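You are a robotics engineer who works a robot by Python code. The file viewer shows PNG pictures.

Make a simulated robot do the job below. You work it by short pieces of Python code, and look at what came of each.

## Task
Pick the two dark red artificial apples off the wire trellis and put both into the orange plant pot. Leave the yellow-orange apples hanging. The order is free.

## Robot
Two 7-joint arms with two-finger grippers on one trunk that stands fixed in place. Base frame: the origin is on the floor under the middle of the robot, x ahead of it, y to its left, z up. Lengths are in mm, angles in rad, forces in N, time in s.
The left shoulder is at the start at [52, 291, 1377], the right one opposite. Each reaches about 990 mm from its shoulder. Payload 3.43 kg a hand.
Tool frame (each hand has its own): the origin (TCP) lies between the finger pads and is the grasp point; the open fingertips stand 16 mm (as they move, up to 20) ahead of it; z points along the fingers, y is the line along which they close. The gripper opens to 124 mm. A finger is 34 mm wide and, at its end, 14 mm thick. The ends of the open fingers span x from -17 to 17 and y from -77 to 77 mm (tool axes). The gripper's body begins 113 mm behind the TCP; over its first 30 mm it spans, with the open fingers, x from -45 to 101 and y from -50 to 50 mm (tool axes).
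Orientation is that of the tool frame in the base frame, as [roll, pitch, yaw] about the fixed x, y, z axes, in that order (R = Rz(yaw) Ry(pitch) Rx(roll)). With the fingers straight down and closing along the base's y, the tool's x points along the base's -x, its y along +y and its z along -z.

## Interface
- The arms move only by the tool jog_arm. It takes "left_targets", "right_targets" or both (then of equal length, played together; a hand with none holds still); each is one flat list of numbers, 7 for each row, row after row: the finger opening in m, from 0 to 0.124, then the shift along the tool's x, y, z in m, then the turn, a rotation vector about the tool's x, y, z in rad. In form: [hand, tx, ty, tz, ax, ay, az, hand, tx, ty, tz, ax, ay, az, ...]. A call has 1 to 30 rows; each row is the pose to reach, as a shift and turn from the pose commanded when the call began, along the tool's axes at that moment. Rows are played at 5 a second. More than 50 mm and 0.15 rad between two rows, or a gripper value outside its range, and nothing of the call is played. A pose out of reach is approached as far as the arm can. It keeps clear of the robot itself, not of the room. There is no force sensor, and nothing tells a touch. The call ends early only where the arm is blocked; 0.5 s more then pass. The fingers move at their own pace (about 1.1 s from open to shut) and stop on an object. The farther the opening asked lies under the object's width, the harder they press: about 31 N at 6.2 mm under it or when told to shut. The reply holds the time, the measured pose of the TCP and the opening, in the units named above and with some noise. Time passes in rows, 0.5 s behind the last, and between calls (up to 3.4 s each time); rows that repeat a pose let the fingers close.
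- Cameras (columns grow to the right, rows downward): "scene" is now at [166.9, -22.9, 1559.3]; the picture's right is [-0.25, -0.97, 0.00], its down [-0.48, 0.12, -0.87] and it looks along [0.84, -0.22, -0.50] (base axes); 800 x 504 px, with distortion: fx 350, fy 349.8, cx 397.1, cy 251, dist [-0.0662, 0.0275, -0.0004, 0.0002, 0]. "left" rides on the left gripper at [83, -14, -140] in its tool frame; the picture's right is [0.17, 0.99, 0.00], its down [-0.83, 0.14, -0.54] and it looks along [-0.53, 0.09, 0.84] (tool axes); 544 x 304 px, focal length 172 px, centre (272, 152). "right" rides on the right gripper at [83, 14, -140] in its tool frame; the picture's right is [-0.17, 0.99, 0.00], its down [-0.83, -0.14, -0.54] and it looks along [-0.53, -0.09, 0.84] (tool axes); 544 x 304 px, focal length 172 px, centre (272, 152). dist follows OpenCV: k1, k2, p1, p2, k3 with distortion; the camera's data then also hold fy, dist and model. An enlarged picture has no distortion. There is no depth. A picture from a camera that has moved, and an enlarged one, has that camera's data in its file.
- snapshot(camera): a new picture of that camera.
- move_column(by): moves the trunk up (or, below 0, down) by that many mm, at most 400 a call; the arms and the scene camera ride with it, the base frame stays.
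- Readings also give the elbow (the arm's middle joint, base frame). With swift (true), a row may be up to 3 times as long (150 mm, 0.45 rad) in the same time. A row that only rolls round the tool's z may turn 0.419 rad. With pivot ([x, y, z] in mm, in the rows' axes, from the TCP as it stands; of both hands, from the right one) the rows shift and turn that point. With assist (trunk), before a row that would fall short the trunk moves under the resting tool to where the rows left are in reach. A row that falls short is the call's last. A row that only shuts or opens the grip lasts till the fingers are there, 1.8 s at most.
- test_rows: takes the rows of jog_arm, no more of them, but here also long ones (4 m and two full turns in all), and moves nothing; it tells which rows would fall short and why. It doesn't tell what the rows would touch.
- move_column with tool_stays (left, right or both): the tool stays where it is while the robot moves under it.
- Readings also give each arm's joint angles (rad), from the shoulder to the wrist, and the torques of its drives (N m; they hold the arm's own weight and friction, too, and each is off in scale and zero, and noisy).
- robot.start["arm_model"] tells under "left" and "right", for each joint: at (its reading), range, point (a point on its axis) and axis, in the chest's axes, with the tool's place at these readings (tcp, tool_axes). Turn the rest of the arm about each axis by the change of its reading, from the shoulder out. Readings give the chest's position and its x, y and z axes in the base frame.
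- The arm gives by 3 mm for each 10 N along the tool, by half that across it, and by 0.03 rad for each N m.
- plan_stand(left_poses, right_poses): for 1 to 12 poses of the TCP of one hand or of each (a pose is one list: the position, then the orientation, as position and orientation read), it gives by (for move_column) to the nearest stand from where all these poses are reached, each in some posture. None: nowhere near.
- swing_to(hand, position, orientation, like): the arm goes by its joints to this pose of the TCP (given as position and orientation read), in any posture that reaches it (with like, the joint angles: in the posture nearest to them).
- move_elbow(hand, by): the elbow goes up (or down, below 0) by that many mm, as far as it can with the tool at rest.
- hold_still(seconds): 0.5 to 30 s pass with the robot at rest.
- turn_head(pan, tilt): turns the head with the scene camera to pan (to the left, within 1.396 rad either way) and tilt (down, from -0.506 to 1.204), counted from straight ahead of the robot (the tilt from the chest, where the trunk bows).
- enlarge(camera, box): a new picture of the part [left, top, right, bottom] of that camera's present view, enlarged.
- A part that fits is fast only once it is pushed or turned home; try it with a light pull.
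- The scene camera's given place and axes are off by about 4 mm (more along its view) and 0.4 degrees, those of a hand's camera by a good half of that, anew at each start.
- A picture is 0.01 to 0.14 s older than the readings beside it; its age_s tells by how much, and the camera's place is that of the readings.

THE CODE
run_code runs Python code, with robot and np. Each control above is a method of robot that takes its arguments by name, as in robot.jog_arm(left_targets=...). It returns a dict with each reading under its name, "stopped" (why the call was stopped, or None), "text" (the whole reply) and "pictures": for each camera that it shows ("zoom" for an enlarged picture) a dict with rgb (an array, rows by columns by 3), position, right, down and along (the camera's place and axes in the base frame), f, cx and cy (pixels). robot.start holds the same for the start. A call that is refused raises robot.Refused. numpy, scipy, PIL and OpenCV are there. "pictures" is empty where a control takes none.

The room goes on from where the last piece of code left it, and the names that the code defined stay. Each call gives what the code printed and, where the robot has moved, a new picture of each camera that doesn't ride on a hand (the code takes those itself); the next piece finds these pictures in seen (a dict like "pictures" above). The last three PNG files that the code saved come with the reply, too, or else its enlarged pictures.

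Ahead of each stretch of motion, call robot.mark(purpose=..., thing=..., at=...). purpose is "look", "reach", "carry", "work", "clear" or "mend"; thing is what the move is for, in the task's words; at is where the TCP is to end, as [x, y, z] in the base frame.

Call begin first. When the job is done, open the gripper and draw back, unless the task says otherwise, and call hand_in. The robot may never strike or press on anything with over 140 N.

Request:
begin()

```text
The code runs in /workdir/runs/start0.
time: 0.0
left_position: [432.0, 35.8, 1426.4]
left_orientation: [-3.141, 0.0, 3.142]
left_width: 124.1
left_joint angles: [2.932, 0.045, -1.88, 1.496, -1.461, 1.033, 2.911]
left_joint torques: [16.73, 4.86, 4.81, -7.87, -0.12, -0.2, 0.23]
left_elbow: [261.6, 279.3, 1699.4]
right_position: [348.1, -375.6, 1318.3]
right_orientation: [3.141, 0.0, -3.141]
right_width: 123.8
right_joint angles: [0.209, 2.328, 0.634, 2.279, -1.276, 0.815, 2.71]
right_joint torques: [12.21, 14.7, 4.31, -4.8, 0.12, 0.11, -0.14]
right_elbow: [112.8, -556.9, 1648.4]
trunk travel left (down, up): [-525.0, 66.0]
chest position: [33.3, -0.2, 1384.0]
chest axes: [[0.9433, 0.0002, -0.3321], [-0.0002, 1.0, 0.0], [0.3321, 0.0001, 0.9433]]
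head pan, tilt: [-0.253, 0.518]
at 0 s; pictures: scene
```

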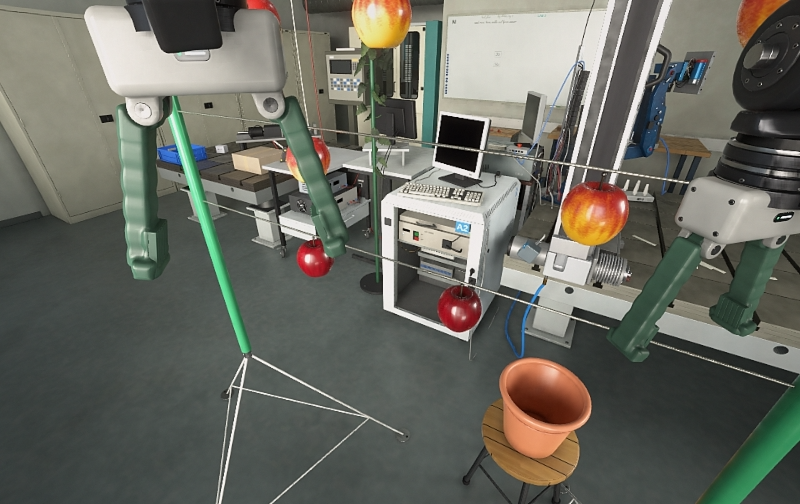

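```python
from PIL import Image
import json
S=robot.start
print({k:(v if k not in('pictures',) else list(v.keys())) for k,v in S.items()})
p=S['pictures']['scene']; print({k:v for k,v in p.items() if k!='rgb'})
z=robot.enlarge(camera='scene',box=[400,240,520,360]); Image.fromarray(z['pictures']['zoom']['rgb']).save('z1.png'); print({k:v for k,v in z['pictures']['zoom'].items() if k!='rgb'})
Z1=z['pictures']['zoom']
z=robot.enlarge(camera='scene',box=[255,190,375,310]); Image.fromarray(z['pictures']['zoom']['rgb']).save('z2.png')
Z2=z['pictures']['zoom']
z=robot.enlarge(camera='scene',box=[440,330,620,504]); Image.fromarray(z['pictures']['zoom']['rgb']).save('z3.png')
Z3=z['pictures']['zoom']
```

```text
{'stopped': None, 'text': 'time: 0.0\nleft_position: [432.0, 35.8, 1426.4]\nleft_orientation: [-3.141, 0.0, 3.142]\nleft_width: 124.1\nleft_joint angles: [2.932, 0.045, -1.88, 1.496, -1.461, 1.033, 2.911]\nleft_joint torques: [16.73, 4.86, 4.81, -7.87, -0.12, -0.2, 0.23]\nleft_elbow: [261.6, 279.3, 1699.4]\nright_position: [348.1, -375.6, 1318.3]\nright_orientation: [3.141, 0.0, -3.141]\nright_width: 123.8\nright_joint angles: [0.209, 2.328, 0.634, 2.279, -1.276, 0.815, 2.71]\nright_joint torques: [12.21, 14.7, 4.31, -4.8, 0.12, 0.11, -0.14]\nright_elbow: [112.8, -556.9, 1648.4]\ntrunk travel left (down, up): [-525.0, 66.0]\nchest position: [33.3, -0.2, 1384.0]\nchest axes: [[0.9433, 0.0002, -0.3321], [-0.0002, 1.0, 0.0], [0.3321, 0.0001, 0.9433]]\nhead pan, tilt: [-0.253, 0.518]', 'time': 0.0, 'left_position': [432.0, 35.8, 1426.4], 'left_orientation': [-3.141, 0.0, 3.142], 'left_width': 124.1, 'left_joint angles': [2.932, 0.045, -1.88, 1.496, -1.461, 1.033, 2.911], 'left_joint torques': [16.73, 4.86, 4.81, -7.87, -0.12, -0.2, 0.23], 'left_elbow': [261.6, 279.3, 1699.4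], 'right_position': [348.1, -375.6, 1318.3], 'right_orientation': [3.141, 0.0, -3.141], 'right_width': 123.8, 'right_joint angles': [0.209, 2.328, 0.634, 2.279, -1.276, 0.815, 2.71], 'right_joint torques': [12.21, 14.7, 4.31, -4.8, 0.12, 0.11, -0.14], 'right_elbow': [112.8, -556.9, 1648.4], 'trunk travel left (down, up)': [-525.0, 66.0], 'chest position': [33.3, -0.2, 1384.0], 'chest axes': [[0.9433, 0.0002, -0.3321], [-0.0002, 1.0, 0.0], [0.3321, 0.0001, 0.9433]], 'head pan, tilt': [-0.253, 0.518], 'pictures': ['scene', 'right', 'left'], 'arm_model': {'left': {'at': [2.93128, 0.04538, -1.87902, 1.49522, -1.45997, 1.03323, 2.91086], 'range': [[-1.15192, 2.96706], [-0.40143, 2.56563], [-2.56563, 2.56563], [0.03491, 2.51327], [-1.46608, 1.46608], [-2.00713, 2.00713], [-3.00197, 3.00197]], 'point': [[20.0, 216.0, 0.0], [20.0, 291.0, 0.0], [44.1, 296.2, 112.8], [110.0, 277.8, 375.3], [204.1, 21.6, 421.1], [281.1, 37.4, 404.7], [299.3, 37.4, 352.8]], 'axis': [[0.0, -1.0, 0.0], [-0.978, 0.0, 0.2087], [-0.2085, -0.0453, -0.977], [0.929, 0.303, -0.2123], [-0.1848, -0.1171, -0.9758], [-0.2158, 0.9735, -0.076], [-0.3323, 0.0, 0.9432]], 'slides': [False, False, False, False, False, False, False], 'tcp': [362.5, 37.4, 173.6], 'tool_axes': [[-0.9432, -0.0001, -0.3323], [-0.0001, 1.0, 0.0], [0.3323, 0.0, -0.9432]]}, 'right': {'at': [0.20961, 2.32914, 0.63338, 2.27957, -1.27618, 0.81489, 2.71137], 'range': [[-1.15192, 2.96706], [-0.40143, 2.56563], [-2.56563, 2.56563], [0.03491, 2.51327], [-1.46608, 1.46608], [-2.00713, 2.00713], [-3.00197, 3.00197]], 'point': [[20.0, -216.1, 0.0], [20.0, -291.0, 0.0], [3.5, -374.8, 77.6], [-12.6, -557.3, 277.7], [170.0, -351.6, 308.8], [238.4, -376.0, 274.5], [256.6, -376.0, 222.6]], 'axis': [[0.0, -1.0, 0.0], [-0.9781, 0.0, -0.2081], [-0.1431, -0.726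, 0.6726], [-0.7007, 0.5543, 0.4492], [0.3463, -0.2863, 0.8934], [0.3935, 0.9088, 0.1387], [0.3321, 0.0001, -0.9432]], 'slides': [False, False, False, False, False, False, False], 'tcp': [319.7, -375.9, 43.4], 'tool_axes': [[-0.9432, 0.0001, -0.3321], [0.0001, 1.0, 0.0002], [0.3321, 0.0001, -0.9432]]}}}
{'position': array([ 166.9,  -22.9, 1559.3]), 'right': array([-0.2502, -0.9682,  0.    ]), 'down': array([-0.48  ,  0.1241, -0.8684]), 'along': array([ 0.8408, -0.2173, -0.4958]), 'f': 350.0, 'cx': 397.1, 'cy': 251.0, 'fy': 349.8, 'dist': array([-0.0662,  0.0275, -0.0004,  0.0002,  0.    ]), 'model': 'radial', 'age_s': 0.092}
{'position': array([ 166.9,  -22.9, 1559.3]), 'right': array([-0.2502, -0.9682,  0.    ]), 'down': array([-0.48  ,  0.1241, -0.8684]), 'along': array([ 0.8408, -0.2173, -0.4958]), 'f': 1454.1, 'cx': 135.2, 'cy': 46.1, 'age_s': 0.092}
at 0 s; pictures: z1.png, z2.png, z3.png
```

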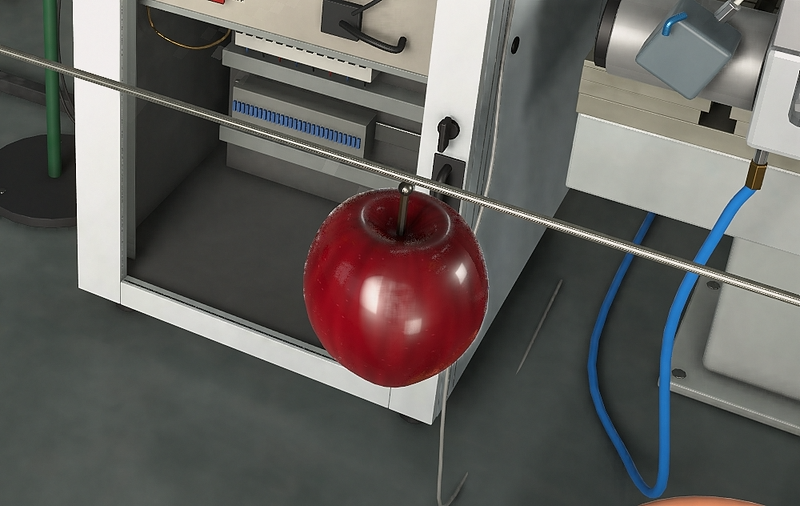

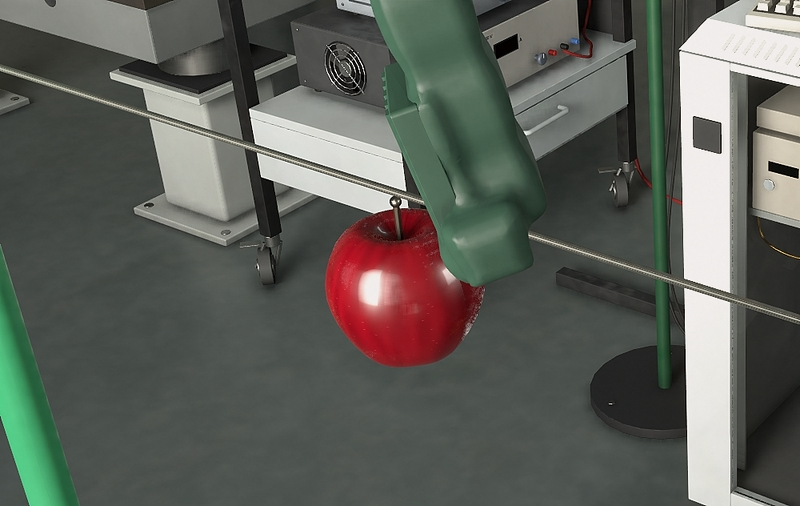

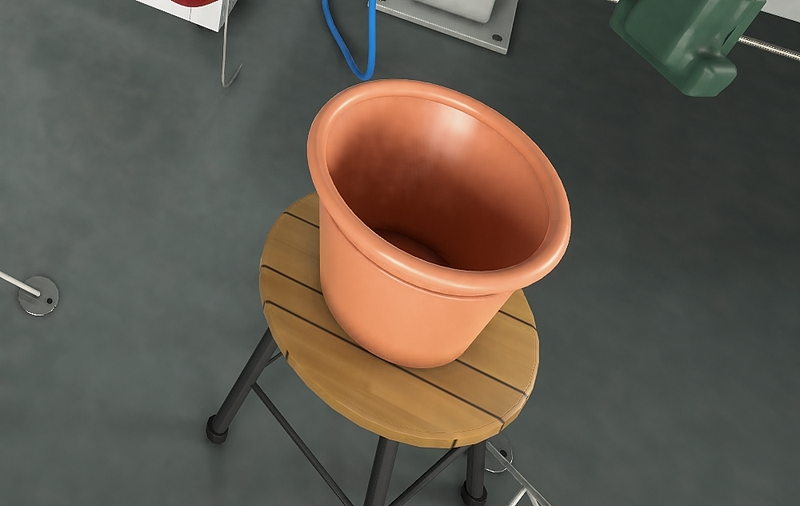

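```python
P0={'scene':S['pictures']['scene']}
for c in('left','right'):
    p=robot.snapshot(camera=c)['pictures'][c]; P0[c]=p
    print(c,{k:v for k,v in p.items() if k!='rgb'})
    Image.fromarray(p['rgb']).resize((1088*4//3,608*4//3),Image.LANCZOS).save(c+'.png')
Image.fromarray(P0['scene']['rgb']).resize((1600,1008),Image.LANCZOS).save('scene.png')
```

```text
left {'position': array([ 349.7,   22.7, 1566. ]), 'right': array([-1.652e-01,  9.862e-01, -8.000e-04]), 'down': array([0.8306, 0.1394, 0.5392]), 'along': array([ 0.5319,  0.0884, -0.8421]), 'f': 172.4, 'cx': 272.0, 'cy': 152.0, 'age_s': 0.064}
right {'position': array([ 264.9, -363.2, 1458.4]), 'right': array([1.650e-01, 9.863e-01, 1.000e-04]), 'down': array([ 0.8299, -0.1389,  0.5404]), 'along': array([ 0.5331, -0.0891, -0.8414]), 'f': 172.4, 'cx': 272.0, 'cy': 152.0, 'age_s': 0.096}
at 0 s; pictures: left.png, right.png, scene.png
```

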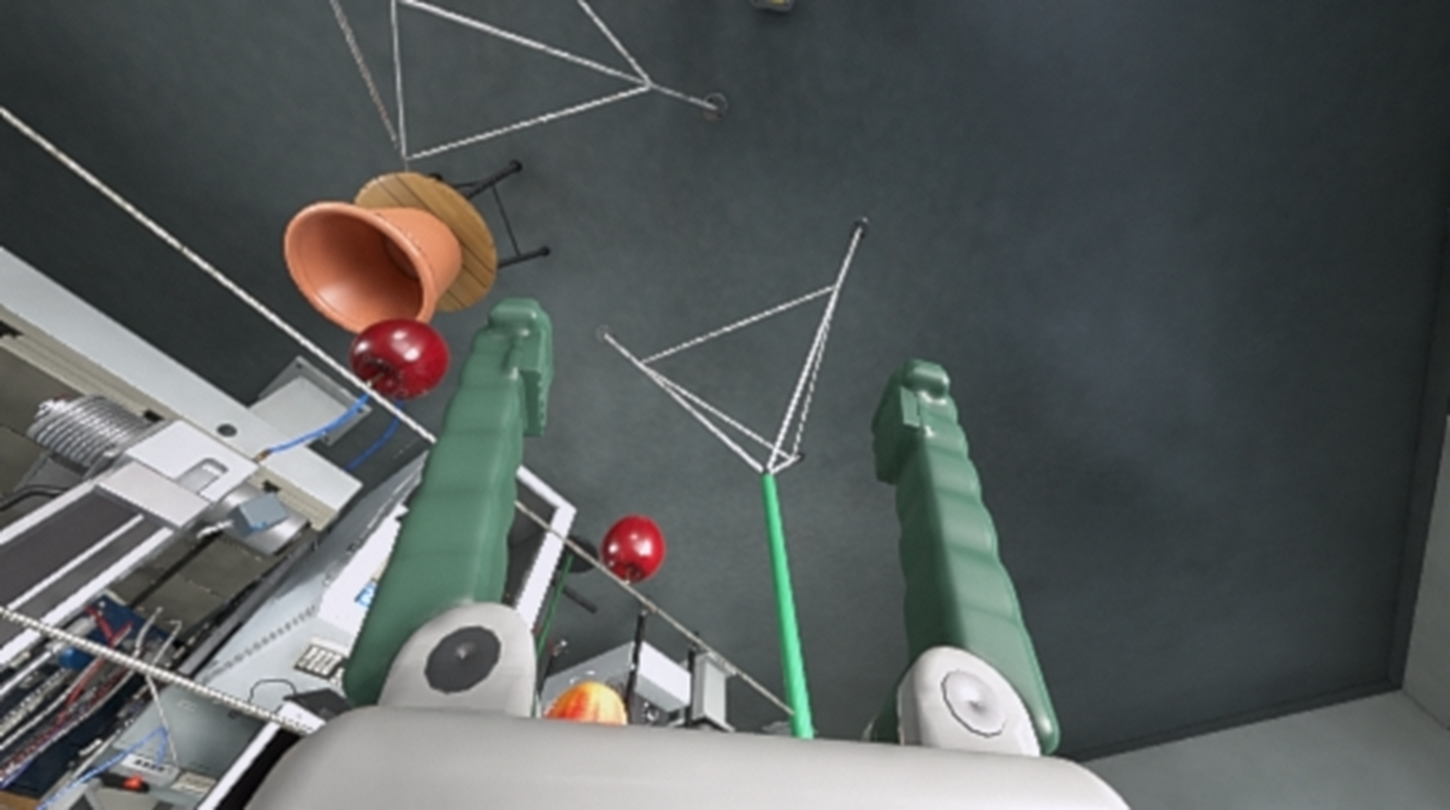

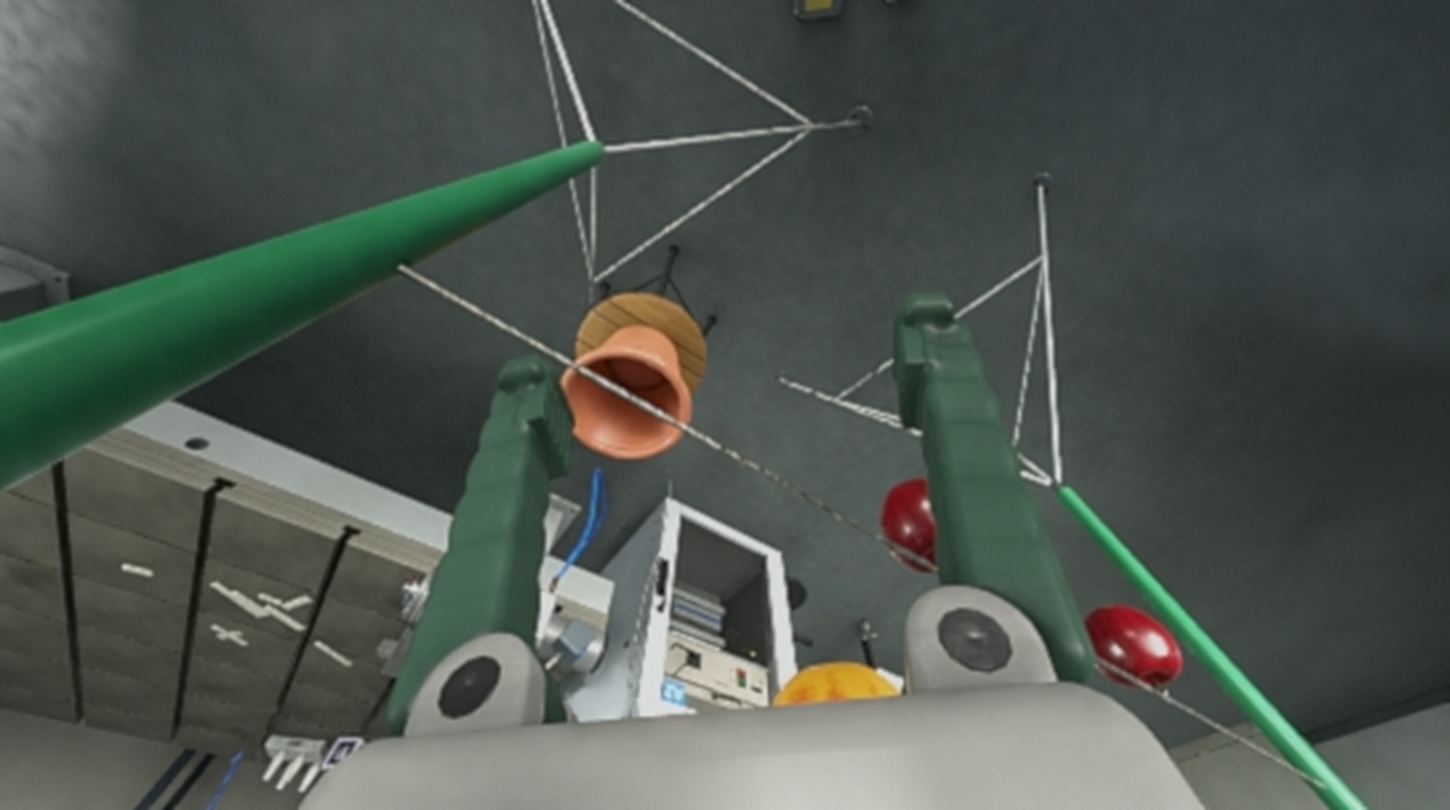

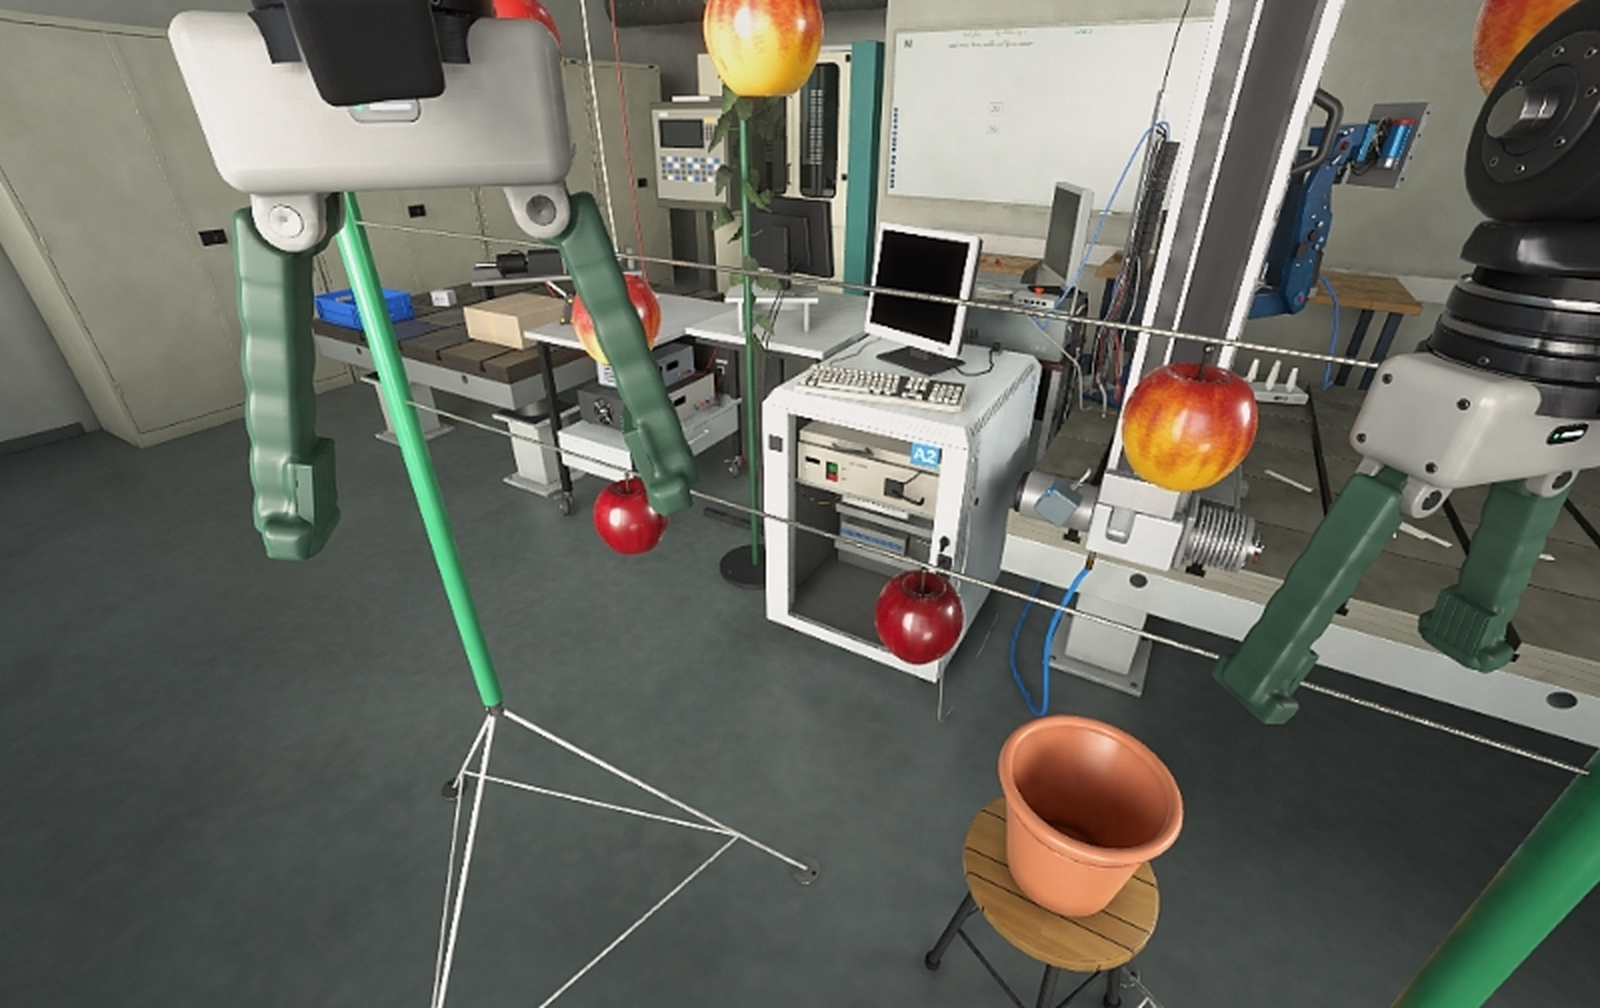

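```python
def zoom(cam,box,name=None):
    z=robot.enlarge(camera=cam,box=box)['pictures']['zoom']
    if name: Image.fromarray(z['rgb']).save(name)
    return z
ZL1=zoom('left',[95,50,215,170],'a.png')
ZL2=zoom('left',[200,170,290,240],'b.png')
ZT=zoom('scene',[220,0,420,120],'c.png')
for z in (ZL1,ZL2,ZT): print(z['rgb'].shape,{k:v for k,v in z.items() if k!='rgb'})
```

```text
(304, 544, 3) {'position': array([ 349.7,   22.7, 1566. ]), 'right': array([-1.652e-01,  9.862e-01, -8.000e-04]), 'down': array([0.8306, 0.1394, 0.5392]), 'along': array([ 0.5319,  0.0884, -0.8421]), 'f': 436.9, 'cx': 568.4, 'cy': 258.4, 'age_s': 0.064}
(304, 544, 3) {'position': array([ 349.7,   22.7, 1566. ]), 'right': array([-1.652e-01,  9.862e-01, -8.000e-04]), 'down': array([0.8306, 0.1394, 0.5392]), 'along': array([ 0.5319,  0.0884, -0.8421]), 'f': 748.9, 'cx': 389.3, 'cy': -78.2, 'age_s': 0.064}
(506, 800, 3) {'position': array([ 166.9,  -22.9, 1559.3]), 'right': array([-0.2502, -0.9682,  0.    ]), 'down': array([-0.48  ,  0.1241, -0.8684]), 'along': array([ 0.8408, -0.2173, -0.4958]), 'f': 1351.5, 'cx': 709.2, 'cy': 1010.6, 'age_s': 0.092}
at 0 s; pictures: a.png, b.png, c.png
```

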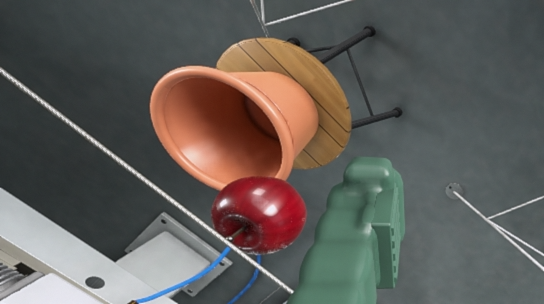

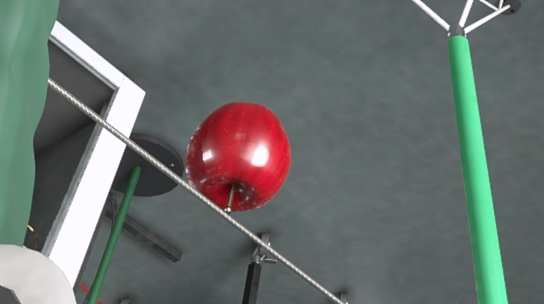

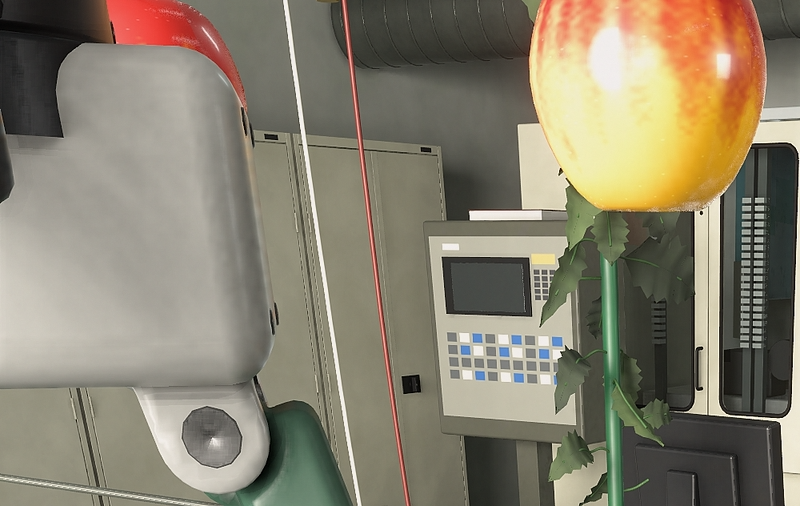

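```python
import cv2
from scipy.spatial.transform import Rotation as Rot
np.set_printoptions(precision=3,suppress=True)
def ray(p,u,v):
    if 'dist' in p and p.get('dist') is not None:
        K=np.array([[p['f'],0,p['cx']],[0,p.get('fy',p['f']),p['cy']],[0,0,1]])
        x,y=cv2.undistortPoints(np.array([[[u,v]]],float),K,np.array(p['dist']))[0,0]
    else:
        x,y=(u-p['cx'])/p['f'],(v-p['cy'])/p['f']
    d=x*np.array(p['right'])+y*np.array(p['down'])+np.array(p['along'])
    return np.array(p['position'],float),d/np.linalg.norm(d)
def proj(p,X):
    X=np.atleast_2d(X)-p['position']
    c=np.stack([X@p['right'],X@p['down'],X@p['along']],1)
    if 'dist' in p and p.get('dist') is not None:
        K=np.array([[p['f'],0,p['cx']],[0,p.get('fy',p['f']),p['cy']],[0,0,1]])
        return cv2.projectPoints(c,np.zeros(3),np.zeros(3),K,np.array(p['dist']))[0][:,0]
    return np.stack([p['cx']+p['f']*c[:,0]/c[:,2],p['cy']+p['f']*c[:,1]/c[:,2]],1)
def tri(*rs):
    A=np.zeros((3,3));b=np.zeros(3)
    for o,d in rs:
        M=np.eye(3)-np.outer(d,d);A+=M;b+=M@o
    X=np.linalg.solve(A,b)
    return X,np.array([np.linalg.norm(np.cross(X-o,d)) for o,d in rs])
k=1450/544
L=lambda u,v:ray(P0['left'],u/k,v/k)
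R_=lambda u,v:ray(P0['right'],u/k,v/k)
Sx=lambda u,v:ray(P0['scene'],u/2,v/2)
print('A',tri(ray(Z1,396,287),ray(ZL1,259,215)))
print('A stem top',tri(ray(Z1,405,188),ray(ZL1,230,240)))
print('B',tri(ray(Z2,405,288),ray(ZL2,239,156),R_(1133,646)))
print('B stem top',tri(ray(Z2,395,202),ray(ZL2,228,209)))
print('pot rim',tri(ray(Z3,439,187),ray(ZL1,222,130),R_(626,404)))
print('pole L base',tri(Sx(494,711),L(768,472),R_(1058,485)))
print('pole R base / wire', tri(Sx(1590,772),R_(400,267)))
print('wire L', tri(Sx(410,402),L(795,714),R_(1326,787)))
print('yellow mid right',tri(Sx(1190,425),R_(838,700)))
print('yellow mid left',tri(Sx(615,320),L(588,718)))
```

```text
A (array([ 592.785, -244.155, 1180.332]), array([1.626, 1.626]))
A stem top (array([ 593.463, -242.814, 1228.43 ]), array([0.502, 0.502]))
B (array([ 812.087,  -14.081, 1186.173]), array([0.445, 1.851, 1.735]))
B stem top (array([ 815.981,  -14.795, 1231.964]), array([0.415, 0.415]))
pot rim (array([ 738.278, -653.186,  640.732]), array([7.157, 3.485, 6.424]))
pole L base (array([1079.22 ,  252.325,  694.634]), array([1.982, 1.862, 0.759]))
pole R base / wire (array([ 303.215, -531.007, 1231.918]), array([0.701, 0.701]))
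wire L (array([1071.652,  244.738, 1240.144]), array([3.647, 3.23 , 1.684]))
yellow mid right (array([ 475.166, -352.277, 1379.749]), array([14.063, 14.063]))
yellow mid left (array([ 737.458,  -18.754, 1408.283]), array([4.859, 4.859]))
at 0 s; pictures: none, as the robot has not moved
```

```python
ZR3=zoom('right',[190,85,290,185])
ZL3=zoom('left',[95,55,215,130])
Image.fromarray(ZR3['rgb']).resize((1088,608),Image.LANCZOS).save('a.png')
Image.fromarray(ZL3['rgb']).resize((1088,608),Image.LANCZOS).save('b.png')
ZS3=zoom('scene',[480,345,610,470]); Image.fromarray(ZS3['rgb']).resize((1600,1012),Image.LANCZOS).save('c.png')
```

```text
at 0 s; pictures: a.png, b.png, c.png
```

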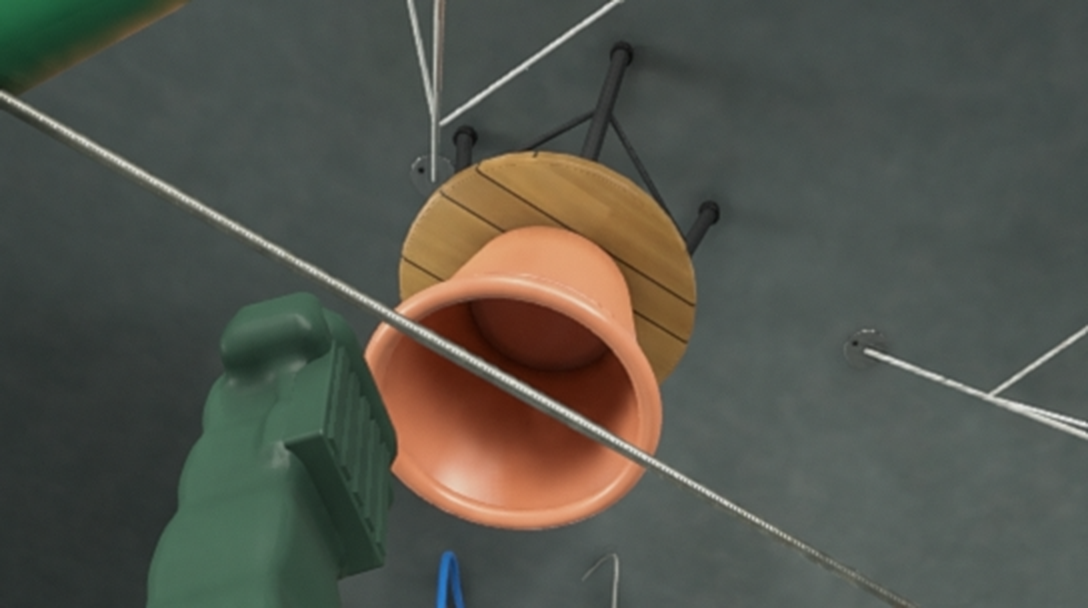

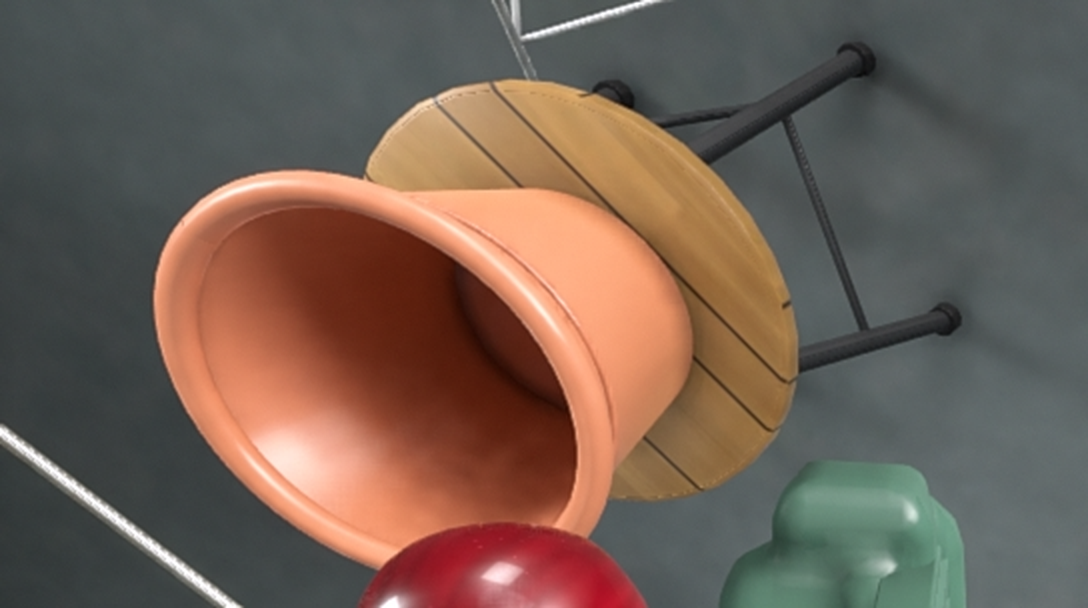

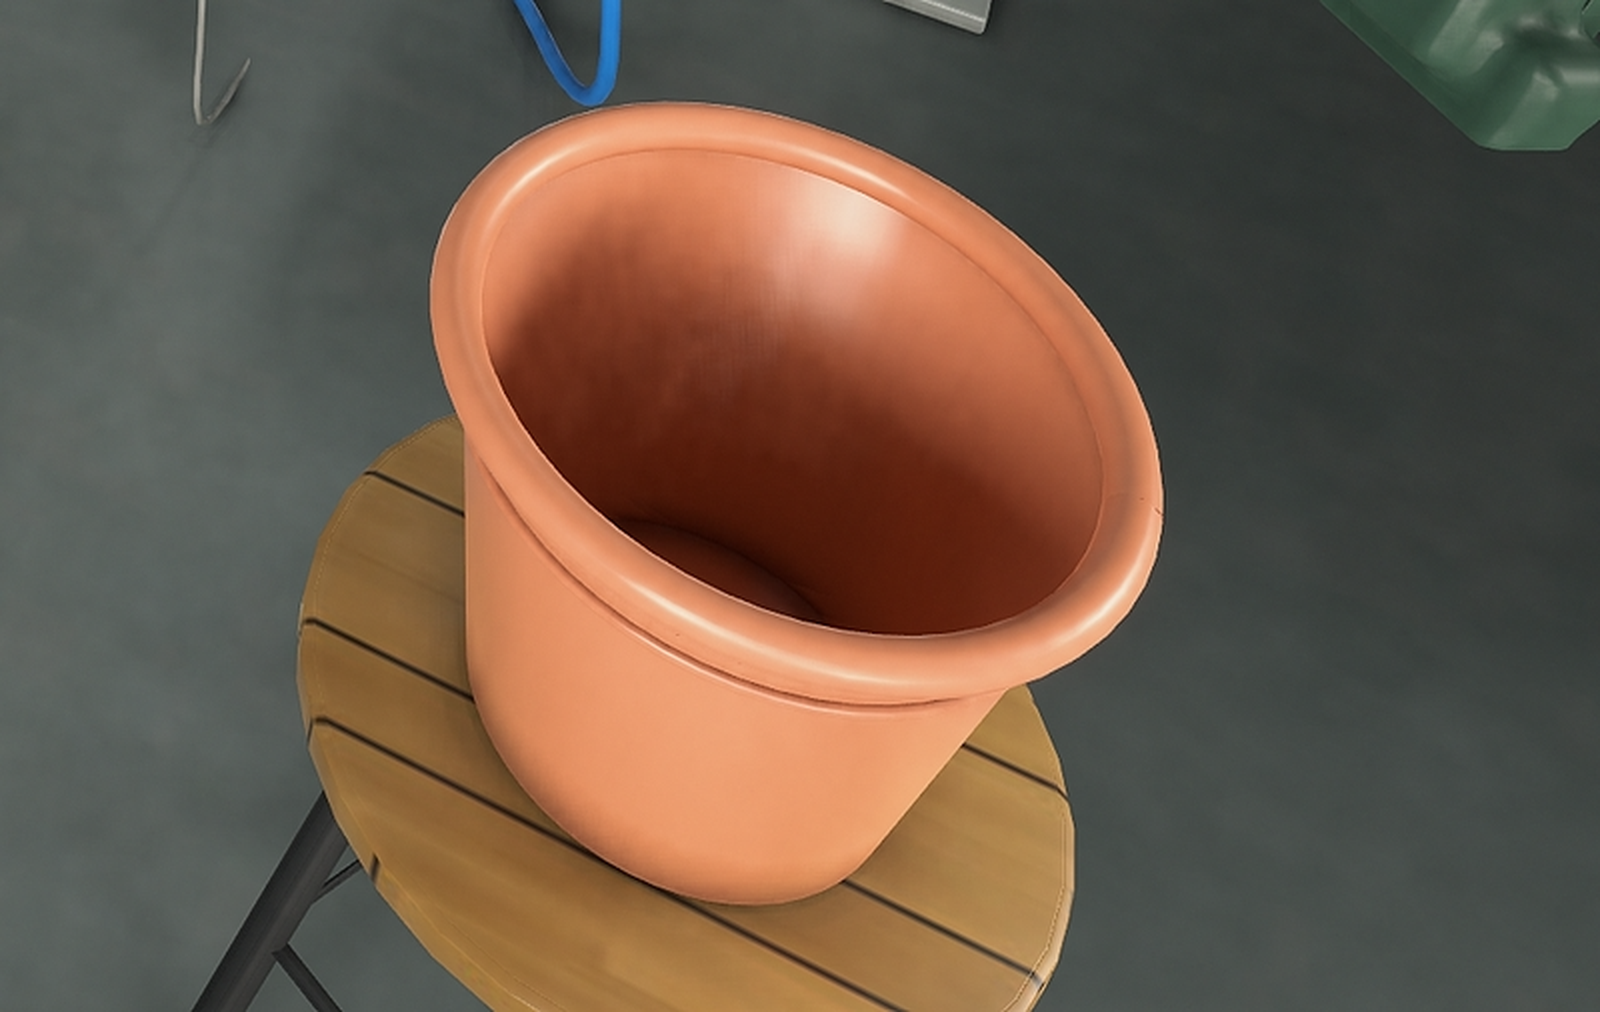

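```python
from scipy.optimize import least_squares
def h(p,pts,s=2): return [ray(p,(u+.5)/s-.5,(v+.5)/s-.5) for u,v in pts]
rimS=[(430,300),(450,215),(520,140),(600,108),(680,101),(800,120),(920,168),(1040,260),(1120,370),(1160,480),(1155,560),(1110,632),(1030,682)]
rimL=[(153,295),(170,230),(220,186),(290,170),(370,182),(175,375),(230,460),(300,526),(370,566),(610,440),(605,505)]
rimR=[(367,345),(395,310),(450,283),(500,275),(662,410),(645,470),(600,510),(530,530),(460,516),(400,478)]
rays=h(ZS3,rimS)+h(ZL3,rimL)+h(ZR3,rimR)
def res(x):
    # torus silhouette: min dist from ray to centre circle = tube r
    c=x[:3];R=x[3];r=9.
    th=np.linspace(0,2*np.pi,1440);C=c+R*np.stack([np.cos(th),np.sin(th),0*th],1)
    out=[]
    for o,d in rays:
        t=(c[2]-o[2])/d[2];Pp=o+t*d
        dist=np.linalg.norm(np.cross(C-o,d),axis=1).min()
        out.append((dist if np.linalg.norm(Pp[:2]-c[:2])>R else -dist)-r)
    return out
f=least_squares(res,[738,-653,640,120],diff_step=1e-4);print(f.x,np.array(f.fun))
print('seat groove pts',tri(ray(ZS3,375/2,472/2),ray(ZL3,643/2,500/2)) )
print('notch',tri(ray(ZS3,377/2,857/2),ray(ZL3,585/2,95/2),ray(ZR3,535/2,155/2)))
print('groove a',tri(ray(ZS3,320/2,720/2),ray(ZL3,795/2,380/2),ray(ZR3,695/2,305/2)))
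print('groove b',tri(ray(ZS3,310/2,622/2),ray(ZL3,778/2,430/2),ray(ZR3,687/2,343/2)))
print('groove c',tri(ray(ZS3,1040/2,980/2),ray(ZL3,492/2,83/2),ray(ZR3,478/2,167/2)))
print('groove d',tri(ray(ZL3,435/2,100/2),ray(ZR3,441/2,191/2)))
print('foot',tri(ray(Z3,216,431),ray(ZL3,948/2,318/2),ray(ZR3,708/2,212/2)))
print('foot',tri(ray(Z3,474,497),ray(ZL3,612/2,95/2),ray(ZR3,465/2,135/2)))
print('tripod foot',tri(ray(Z3,38,296),ray(ZR3,865/2,348/2),L(603,333)))
```

```text
[ 753.429 -658.811  633.177  129.963] [ 2.44   1.119 -0.261 -0.714 -1.339 -2.123 -1.987 -3.764 -5.202 -2.558
 -0.581  0.323  1.57   3.082  3.642  2.829  1.849  0.458 -0.29  -1.844
 -0.707  0.32  -2.374 -1.226  2.475 -0.344 -3.701 -2.457 -0.164 -0.133
  0.145  3.577  2.674  3.134]
seat groove pts (array([ 853.866, -560.456,  495.457]), array([22.509, 22.509]))
notch (array([ 555.543, -486.764,  644.554]), array([104.984,  17.285,  91.456]))
groove a (array([ 790.218, -500.438,  395.919]), array([0.88 , 3.904, 3.431]))
groove b (array([ 836.84 , -519.095,  394.606]), array([1.224, 3.26 , 4.131]))
groove c (array([ 578.441, -673.087,  470.551]), array([17.166, 16.296,  4.501]))
groove d (array([ 611.44 , -738.297,  407.169]), array([0.902, 0.902]))
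foot (array([ 845.426, -505.149,  -15.866]), array([3.984, 4.202, 4.252]))
foot (array([ 669.88 , -823.611,   -3.102]), array([6.625, 5.138, 3.604]))
tripod foot (array([1097.569, -298.445,   17.521]), array([8.013, 3.884, 6.352]))
at 0 s; pictures: none, as the robot has not moved
```

```python
A=np.array([592.8,-244.2,1181.]);B=np.array([813,-14.3,1186.]);POT=np.array([750,-656,640.])
def Rtool(yaw,pitch_down,camtop=True,roll=0):
    z=np.array([np.cos(yaw)*np.cos(pitch_down),np.sin(yaw)*np.cos(pitch_down),-np.sin(pitch_down)])
    x=np.array([np.cos(yaw)*np.sin(pitch_down),np.sin(yaw)*np.sin(pitch_down),np.cos(pitch_down)])
    if not camtop:x=-x
    return np.stack([x,np.cross(z,x),z],1)@Rot.from_rotvec([0,0,roll]).as_matrix()
def pose(p,R): return [float(v) for v in list(p)+list(Rot.from_matrix(R).as_euler('xyz'))]
d=np.radians
def ps(poses):
    try:
        r=robot.plan_stand(right_poses=poses); return r['text']
    except robot.Refused as e: return 'REF '+str(e)
for top in (True,False):
    print('camtop',top)
    print(' A',ps([pose(A,Rtool(d(-20),0,top))]))
    print(' B',ps([pose(B,Rtool(d(-10),0,top))]))
    for pd in (90,75,60,45):
        for z in (470,560,660):
            print(' pot',pd,z,ps([pose([750,-656,z],Rtool(d(-28),d(pd),top))]))
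```

```text
camtop True
solution.py:74: UserWarning: Gimbal lock detected. Setting third angle to zero since it is not possible to uniquely determine all angles.
 A by: 0.0
 B by: -100.0
 pot 90 470 by: -500.0
 pot 90 560 by: -500.0
 pot 90 660 by: -500.0
 pot 75 470 by: -500.0
 pot 75 560 by: -500.0
 pot 75 660 by: -500.0
 pot 60 470 by: -500.0
 pot 60 560 by: -500.0
 pot 60 660 by: -400.0
 pot 45 470 by: -500.0
 pot 45 560 by: -400.0
 pot 45 660 by: -400.0
camtop False
 A by: 0.0
 B by: -100.0
 pot 90 470 by: -500.0
 pot 90 560 by: -500.0
 pot 90 660 by: -500.0
 pot 75 470 by: -500.0
 pot 75 560 by: -500.0
 pot 75 660 by: -500.0
 pot 60 470 by: -500.0
 pot 60 560 by: -500.0
 pot 60 660 by: -400.0
 pot 45 470 by: -500.0
 pot 45 560 by: -400.0
 pot 45 660 by: -400.0
at 0 s; pictures: scene
```

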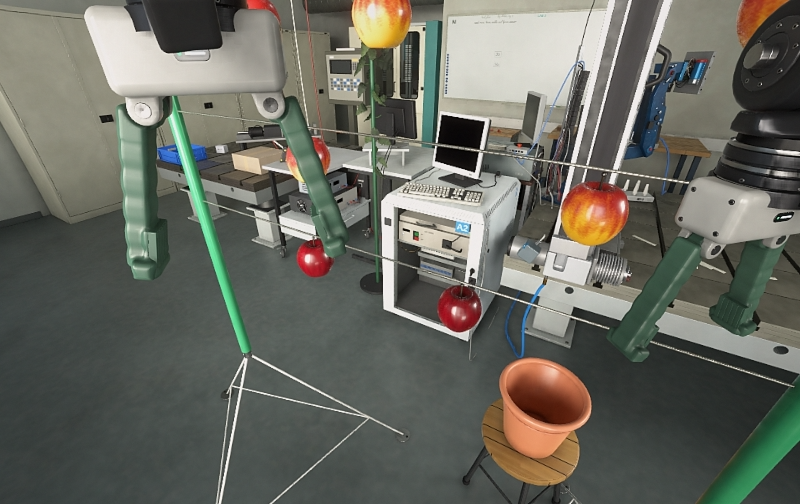

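```python
import warnings; warnings.filterwarnings('ignore')
AM=S['arm_model']
def fk(side,q,chest=None):
    m=AM[side];Rm=np.eye(3);t=np.zeros(3);pts=[];axs=[]
    for i in range(7):
        a=np.array(m['axis'][i]);a=a/np.linalg.norm(a);p=np.array(m['point'][i])
        pts.append(Rm@p+t);axs.append(Rm@a)
        Ri=Rot.from_rotvec(a*(q[i]-m['at'][i])).as_matrix()
        t=Rm@(p-Ri@p)+t;Rm=Rm@Ri
    tcp=Rm@np.array(m['tcp'])+t;Rt=Rm@np.array(m['tool_axes']).T
    pts=np.array(pts);axs=np.array(axs)
    if chest is not None:
        c,Rc=chest
        return Rc@tcp+c,Rc@Rt,pts@Rc.T+c,axs@Rc.T
    return tcp,Rt,pts,axs
def chest_of(r): return np.array(r['chest position']),np.array(r['chest axes']).T
CH0=chest_of(S)
for s in('left','right'):
    o=fk(s,S[s+'_joint angles'],CH0);print(s,o[0],'\n',o[1],'\n',o[2])
    o=fk(s,np.zeros(7));print('zero',o[0],'\n',o[1],'\n',np.hstack([o[2],o[3]]))
print(tri(Sx(806,872),ray(ZR3,865/2,348/2),L(603,333)))
print('R tripod: top',tri(R_(600,152),ray(P0['right'],600/k,152/k))[0] if 0 else '')
for nm,(u,v) in {'foot1':(860,118),'foot2':(594,300)}.items():
    o,dd=R_(u,v);print(nm,o+dd*(5-o[2])/dd[2])
print(tri(R_(860,118),L(716,104)),tri(R_(811,125),L(651,86)),tri(R_(595,280),L(406,158)))
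o,dd=R_(600,152);print(o+dd*(695-o[2])/dd[2])
```

```text
left [ 432.865   37.814 1427.225] 
 [[-1.    -0.002  0.001]
 [-0.002  1.     0.002]
 [-0.001  0.002 -1.   ]] 
 [[  52.123  215.804 1377.358]
 [  52.108  290.804 1377.358]
 [ 112.231  295.976 1475.804]
 [ 261.434  277.522 1701.62 ]
 [ 365.516   21.354 1713.243]
 [ 432.696   37.324 1672.254]
 [ 432.658   37.434 1617.253]]
zero [  20.083  290.912 -985.022] 
 [[-1. -0. -0.]
 [-0.  1. -0.]
 [ 0.  0. -1.]] 
 [[  20.     216.       0.       0.      -1.       0.   ]
 [  20.     291.       0.       1.       0.       0.   ]
 [  19.98   290.962 -115.463   -0.       0.       1.   ]
 [  52.116  291.03  -384.823    0.      -1.       0.   ]
 [  20.037  290.945 -659.708    1.       0.      -0.   ]
 [  19.96   290.931 -740.005    0.      -1.       0.   ]
 [  20.034  290.913 -795.004    0.       0.       1.   ]]
right [ 349.542 -375.82  1318.746] 
 [[-1.    -0.001  0.   ]
 [-0.002  1.     0.002]
 [-0.     0.002 -1.   ]] 
 [[  52.209 -216.296 1377.358]
 [  52.224 -291.196 1377.358]
 [  62.483 -375.082 1455.937]
 [ 113.867 -557.781 1649.813]
 [ 296.426 -352.013 1618.841]
 [ 349.574 -376.314 1563.742]
 [ 349.512 -376.225 1508.741]]
zero [  20.055 -290.814 -985.024] 
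 [[-1.  0.  0.]
 [-0.  1.  0.]
 [-0.  0. -1.]] 
 [[  20.    -216.1      0.       0.      -1.       0.   ]
 [  20.    -291.       0.      -1.       0.      -0.   ]
 [  20.013 -290.964 -115.397    0.       0.      -1.   ]
 [  52.152 -290.959 -384.79    -0.      -1.      -0.   ]
 [  20.017 -290.988 -659.726   -1.       0.       0.   ]
 [  19.985 -290.964 -740.04    -0.      -1.      -0.   ]
 [  20.047 -290.922 -795.039    0.       0.      -1.   ]]
(array([1098.392, -299.011,   12.752]), array([8.085, 4.956, 6.089]))
R tripod: top 
foot1 [342.54  -8.86   5.  ]
foot2 [ 710.921 -872.962    5.   ]
(array([340.227,  -7.071,   0.128]), array([2.643, 2.643])) (array([ 328.45 , -167.192,  184.07 ]), array([0.397, 0.397])) (array([ 588.898, -775.684,  221.563]), array([1.827, 1.827]))
[ 285.696 -551.432  695.   ]
at 0 s; pictures: none, as the robot has not moved
```

```python
import time
def by_of(poses):
    try:
        r=robot.plan_stand(right_poses=poses); return r.get('by')
    except robot.Refused as e: return 'REF'
t0=time.time()
c0=np.array([150,-291,1000.])
for ang in (10,35,60):
    dirv=np.array([np.cos(d(ang)),0,-np.sin(d(ang))])
    out=[]
    for r in range(700,1351,50):
        out.append((r,by_of([pose(c0+dirv*r,Rtool(0,d(ang),False))])))
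    print(ang,out,time.time()-t0)
```

```text
10 [(700, -200.0), (750, -300.0), (800, -400.0), (850, -400.0), (900, -500.0), (950, -500.0), (1000, None), (1050, None), (1100, None), (1150, None), (1200, None), (1250, None), (1300, None), (1350, None)] 1.6407709121704102
35 [(700, -300.0), (750, -300.0), (800, -400.0), (850, -400.0), (900, -500.0), (950, -500.0), (1000, -500.0), (1050, None), (1100, None), (1150, None), (1200, None), (1250, None), (1300, None), (1350, None)] 3.227786064147949
60 [(700, -300.0), (750, -300.0), (800, -400.0), (850, -400.0), (900, -500.0), (950, -500.0), (1000, -500.0), (1050, -500.0), (1100, None), (1150, None), (1200, None), (1250, None), (1300, None), (1350, None)] 4.838971376419067
at 0 s; pictures: scene
```

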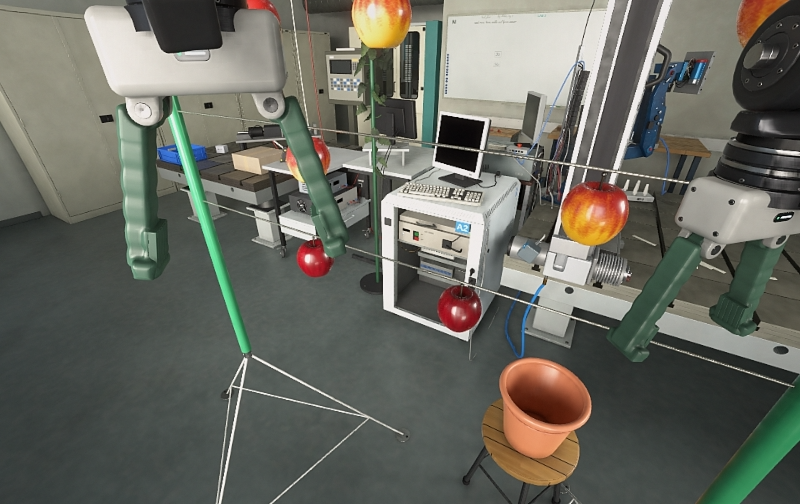

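```python
def boundary(c,ang,byk):
    dirv=np.array([np.cos(d(ang)),0,-np.sin(d(ang))]);lo,hi=750,1150
    for _ in range(7):
        m=(lo+hi)/2;b=by_of([pose(c+dirv*m,Rtool(0,d(ang),False))])
        if b is not None and b!='REF' and b>=byk-1: lo=m
        else: hi=m
    return c+dirv*(lo+hi)/2
SH={}
for byk,c in ((0,[52,-291,1377.]),(-200,[90,-291,1170.]),(-300,[110,-291,1070.]),(-400,[130,-291,970.]),(-500,[150,-291,870.])):
    c=np.array(c)
    pts=np.array([boundary(c,a,byk) for a in (10,25,45,65,80)])
    if byk==0:
        print(np.linalg.norm(pts-c,axis=1));R0=np.linalg.norm(pts-c,axis=1).mean()
    f=least_squares(lambda x:np.hypot(pts[:,0]-x[0],pts[:,2]-x[1])-R0,[c[0],c[2]])
    SH[byk]=f.x;print(byk,f.x,f.fun)
```

```text
[845.312 845.312 845.312 845.312 845.312]
0 [  52. 1377.] [0. 0. 0. 0. 0.]
-200 [  97.957 1173.922] [-0.888  0.725  0.314  0.238 -0.601]
-300 [ 119.826 1074.881] [ 0.571 -0.549 -0.307  0.343  0.041]
-400 [151.005 963.468] [ 0.06   0.083 -0.659  0.984 -0.479]
-500 [259.858 783.648] [ 13.727  -4.207 -13.576  -3.573  13.455]
at 0 s; pictures: scene
```

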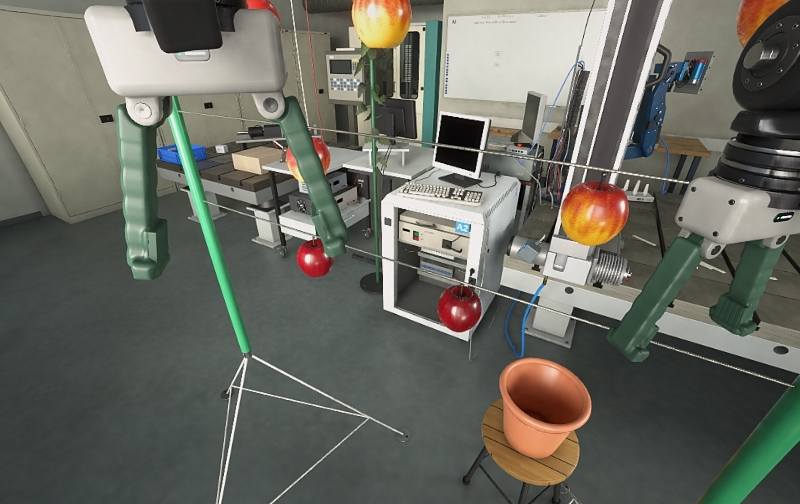

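```python
W0=np.array([303.2,-531.]);W1=np.array([1071.7,244.7])
pp=np.array([[303.2,-531.],[593.5,-242.8],[816,-14.8],[1071.7,244.7]])
cm=pp.mean(0);T=np.linalg.svd(pp-cm)[2][0];T=T*np.sign(T[0]);T3=np.array([T[0],T[1],0]);N3=np.array([T[1],-T[0],0]);N0=cm@N3[:2]
print(T3,N3,N0,pp@N3[:2]-N0)
def onplane(r):
    o,dd=r;return o+dd*(N0-o@N3)/(dd@N3)
for nm,(u,v) in dict(midL=(358,223),mid2=(870,288),mid3=(1375,365),yR=(1190,425),yL=(615,318),yTop=(763,35),yTL=(520,45),yTR=(1530,50),low1=(410,402),low2=(1000,590),low3=(1590,772),poleLtop=(345,200),poleR1=(1600,800),poleR2=(1470,1005)).items():
    X=onplane(Sx(u,v));print(nm,X,'t',X@T3)
# pole R axis from right cam + scene
def plane_of(r1,r2):
    n=np.cross(r1[1],r2[1]);n/=np.linalg.norm(n);return n,n@r1[0]
for nm,r1,r2 in (('edge1',R_(0,322),R_(597,141)),('edge2',R_(0,487),R_(603,162)),('s edge',Sx(1600,750),Sx(1398,1008))):
    n,c=plane_of(r1,r2);print(nm,n,c)
# apple size
for Z,X,(a,b) in ((Z1,A,((303,287),(489,287))),(Z2,B,((326,282),(484,290)))):
    r1=ray(Z,*a);r2=ray(Z,*b);print('width',np.arccos(r1[1]@r2[1])*np.linalg.norm(X-r1[0]))
for Z,X,(a,b) in ((Z1,A,((396,189),(396,386))),(Z2,B,((403,209),(403,366)))):
    r1=ray(Z,*a);r2=ray(Z,*b);print('height',np.arccos(r1[1]@r2[1])*np.linalg.norm(X-r1[0]))
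c=np.array([170,-291,870.])
pts=np.array([boundary(c,a,-525) for a in (-20,10,25,45,65,80)])
f=least_squares(lambda x:np.hypot(pts[:,0]-x[0],pts[:,2]-x[1])-x[2],[c[0],c[2],985]);print(f.x,f.fun)
```

```text
[0.703 0.711 0.   ] [ 0.711 -0.703  0.   ] 590.408944063059 [-1.382  2.221 -0.019 -0.819]
midL [1072.09   243.929 1454.078] t 927.5209042009841
mid2 [ 634.294 -198.425 1448.212] t 305.15254070417745
mid3 [ 426.421 -408.461 1444.453] t 9.642402222158614
yR [ 481.004 -353.311 1392.502] t 87.23631426768814
yL [ 807.879  -23.033 1394.504] t 551.9201644076845
yTop [ 694.058 -138.039 1603.182] t 390.1126240669132
yTL [ 856.725   26.322 1607.711] t 621.3590037295814
yTR [ 422.729 -412.192 1583.565] t 4.393567230868875
low1 [1068.208  240.007 1242.456] t 922.0028116302808
low2 [ 547.55  -286.072 1232.665] t 181.83768224800338
low3 [ 304.196 -531.959 1231.127] t -164.1121876622607
poleLtop [1081.539  253.477 1477.444] t 940.9542131413006
poleR1 [ 296.486 -539.749 1214.087] t -175.07230976699935
poleR2 [ 279.861 -556.548 1001.304] t -198.70714875986653
edge1 [ 0.997  0.082 -0.012] 217.38349480784146
edge2 [ 0.967  0.252 -0.019] 136.98718647991765
s edge [ 0.958  0.284 -0.033] 102.13924956121679
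width 74.6956651637759
width 76.82777852704972
height 79.27008209584886
height 78.21395148720644
[175.079 869.588 953.081] [ 0.102 -0.342 -0.044  0.855 -0.903  0.332]
at 0 s; pictures: scene
```

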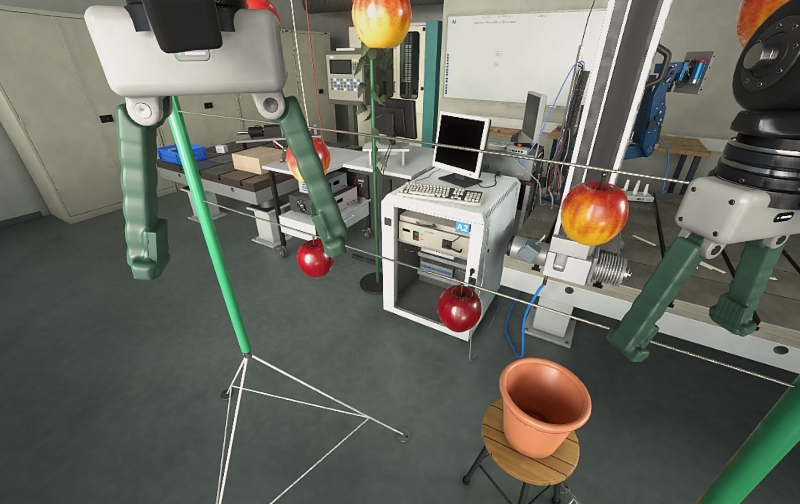

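```python
def Rof(r,side='right'): return Rot.from_euler('xyz',r[side+'_orientation']).as_matrix()
def row(p0,R0_,p,R,w):
    return [w]+list(R0_.T@(np.array(p)-p0)/1000)+list(Rot.from_matrix(R0_.T@R).as_rotvec())
p0=np.array(S['right_position']);Rr0=Rof(S)
rows=row(p0,Rr0,p0-N3*150,Rr0,.124)
r=robot.test_rows(right_targets=rows);print({k:v for k,v in r.items() if k!='pictures'})
for top in (True,False):
  for pu in (0,20,35):
    print(top,pu,ps([pose(A,Rtool(d(-10),d(-pu),top)),pose(B,Rtool(d(0),d(-pu),top)),pose([750,-656,470],Rtool(d(-28),d(85),top))]))
```

```text
{'stopped': None, 'text': 'right hand would fall short: row 1 (row 1: joint 2, 7 at its end (1 is at the shoulder); short by 76.0 mm and 0.0 rad; the last pose is in reach with the trunk moved by -50.0 mm; with assist the robot looks for a place from which the rows are in reach)', 'right hand would fall short': 'row 1 (row 1: joint 2, 7 at its end (1 is at the shoulder); short by 76.0 mm and 0.0 rad; the last pose is in reach with the trunk moved by -50.0 mm; with assist the robot looks for a place from which the rows are in reach)'}
True 0 by: None
True 20 by: -500.0
True 35 by: None
False 0 by: None
False 20 by: None
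False 35 by: None
at 0 s; pictures: scene
```

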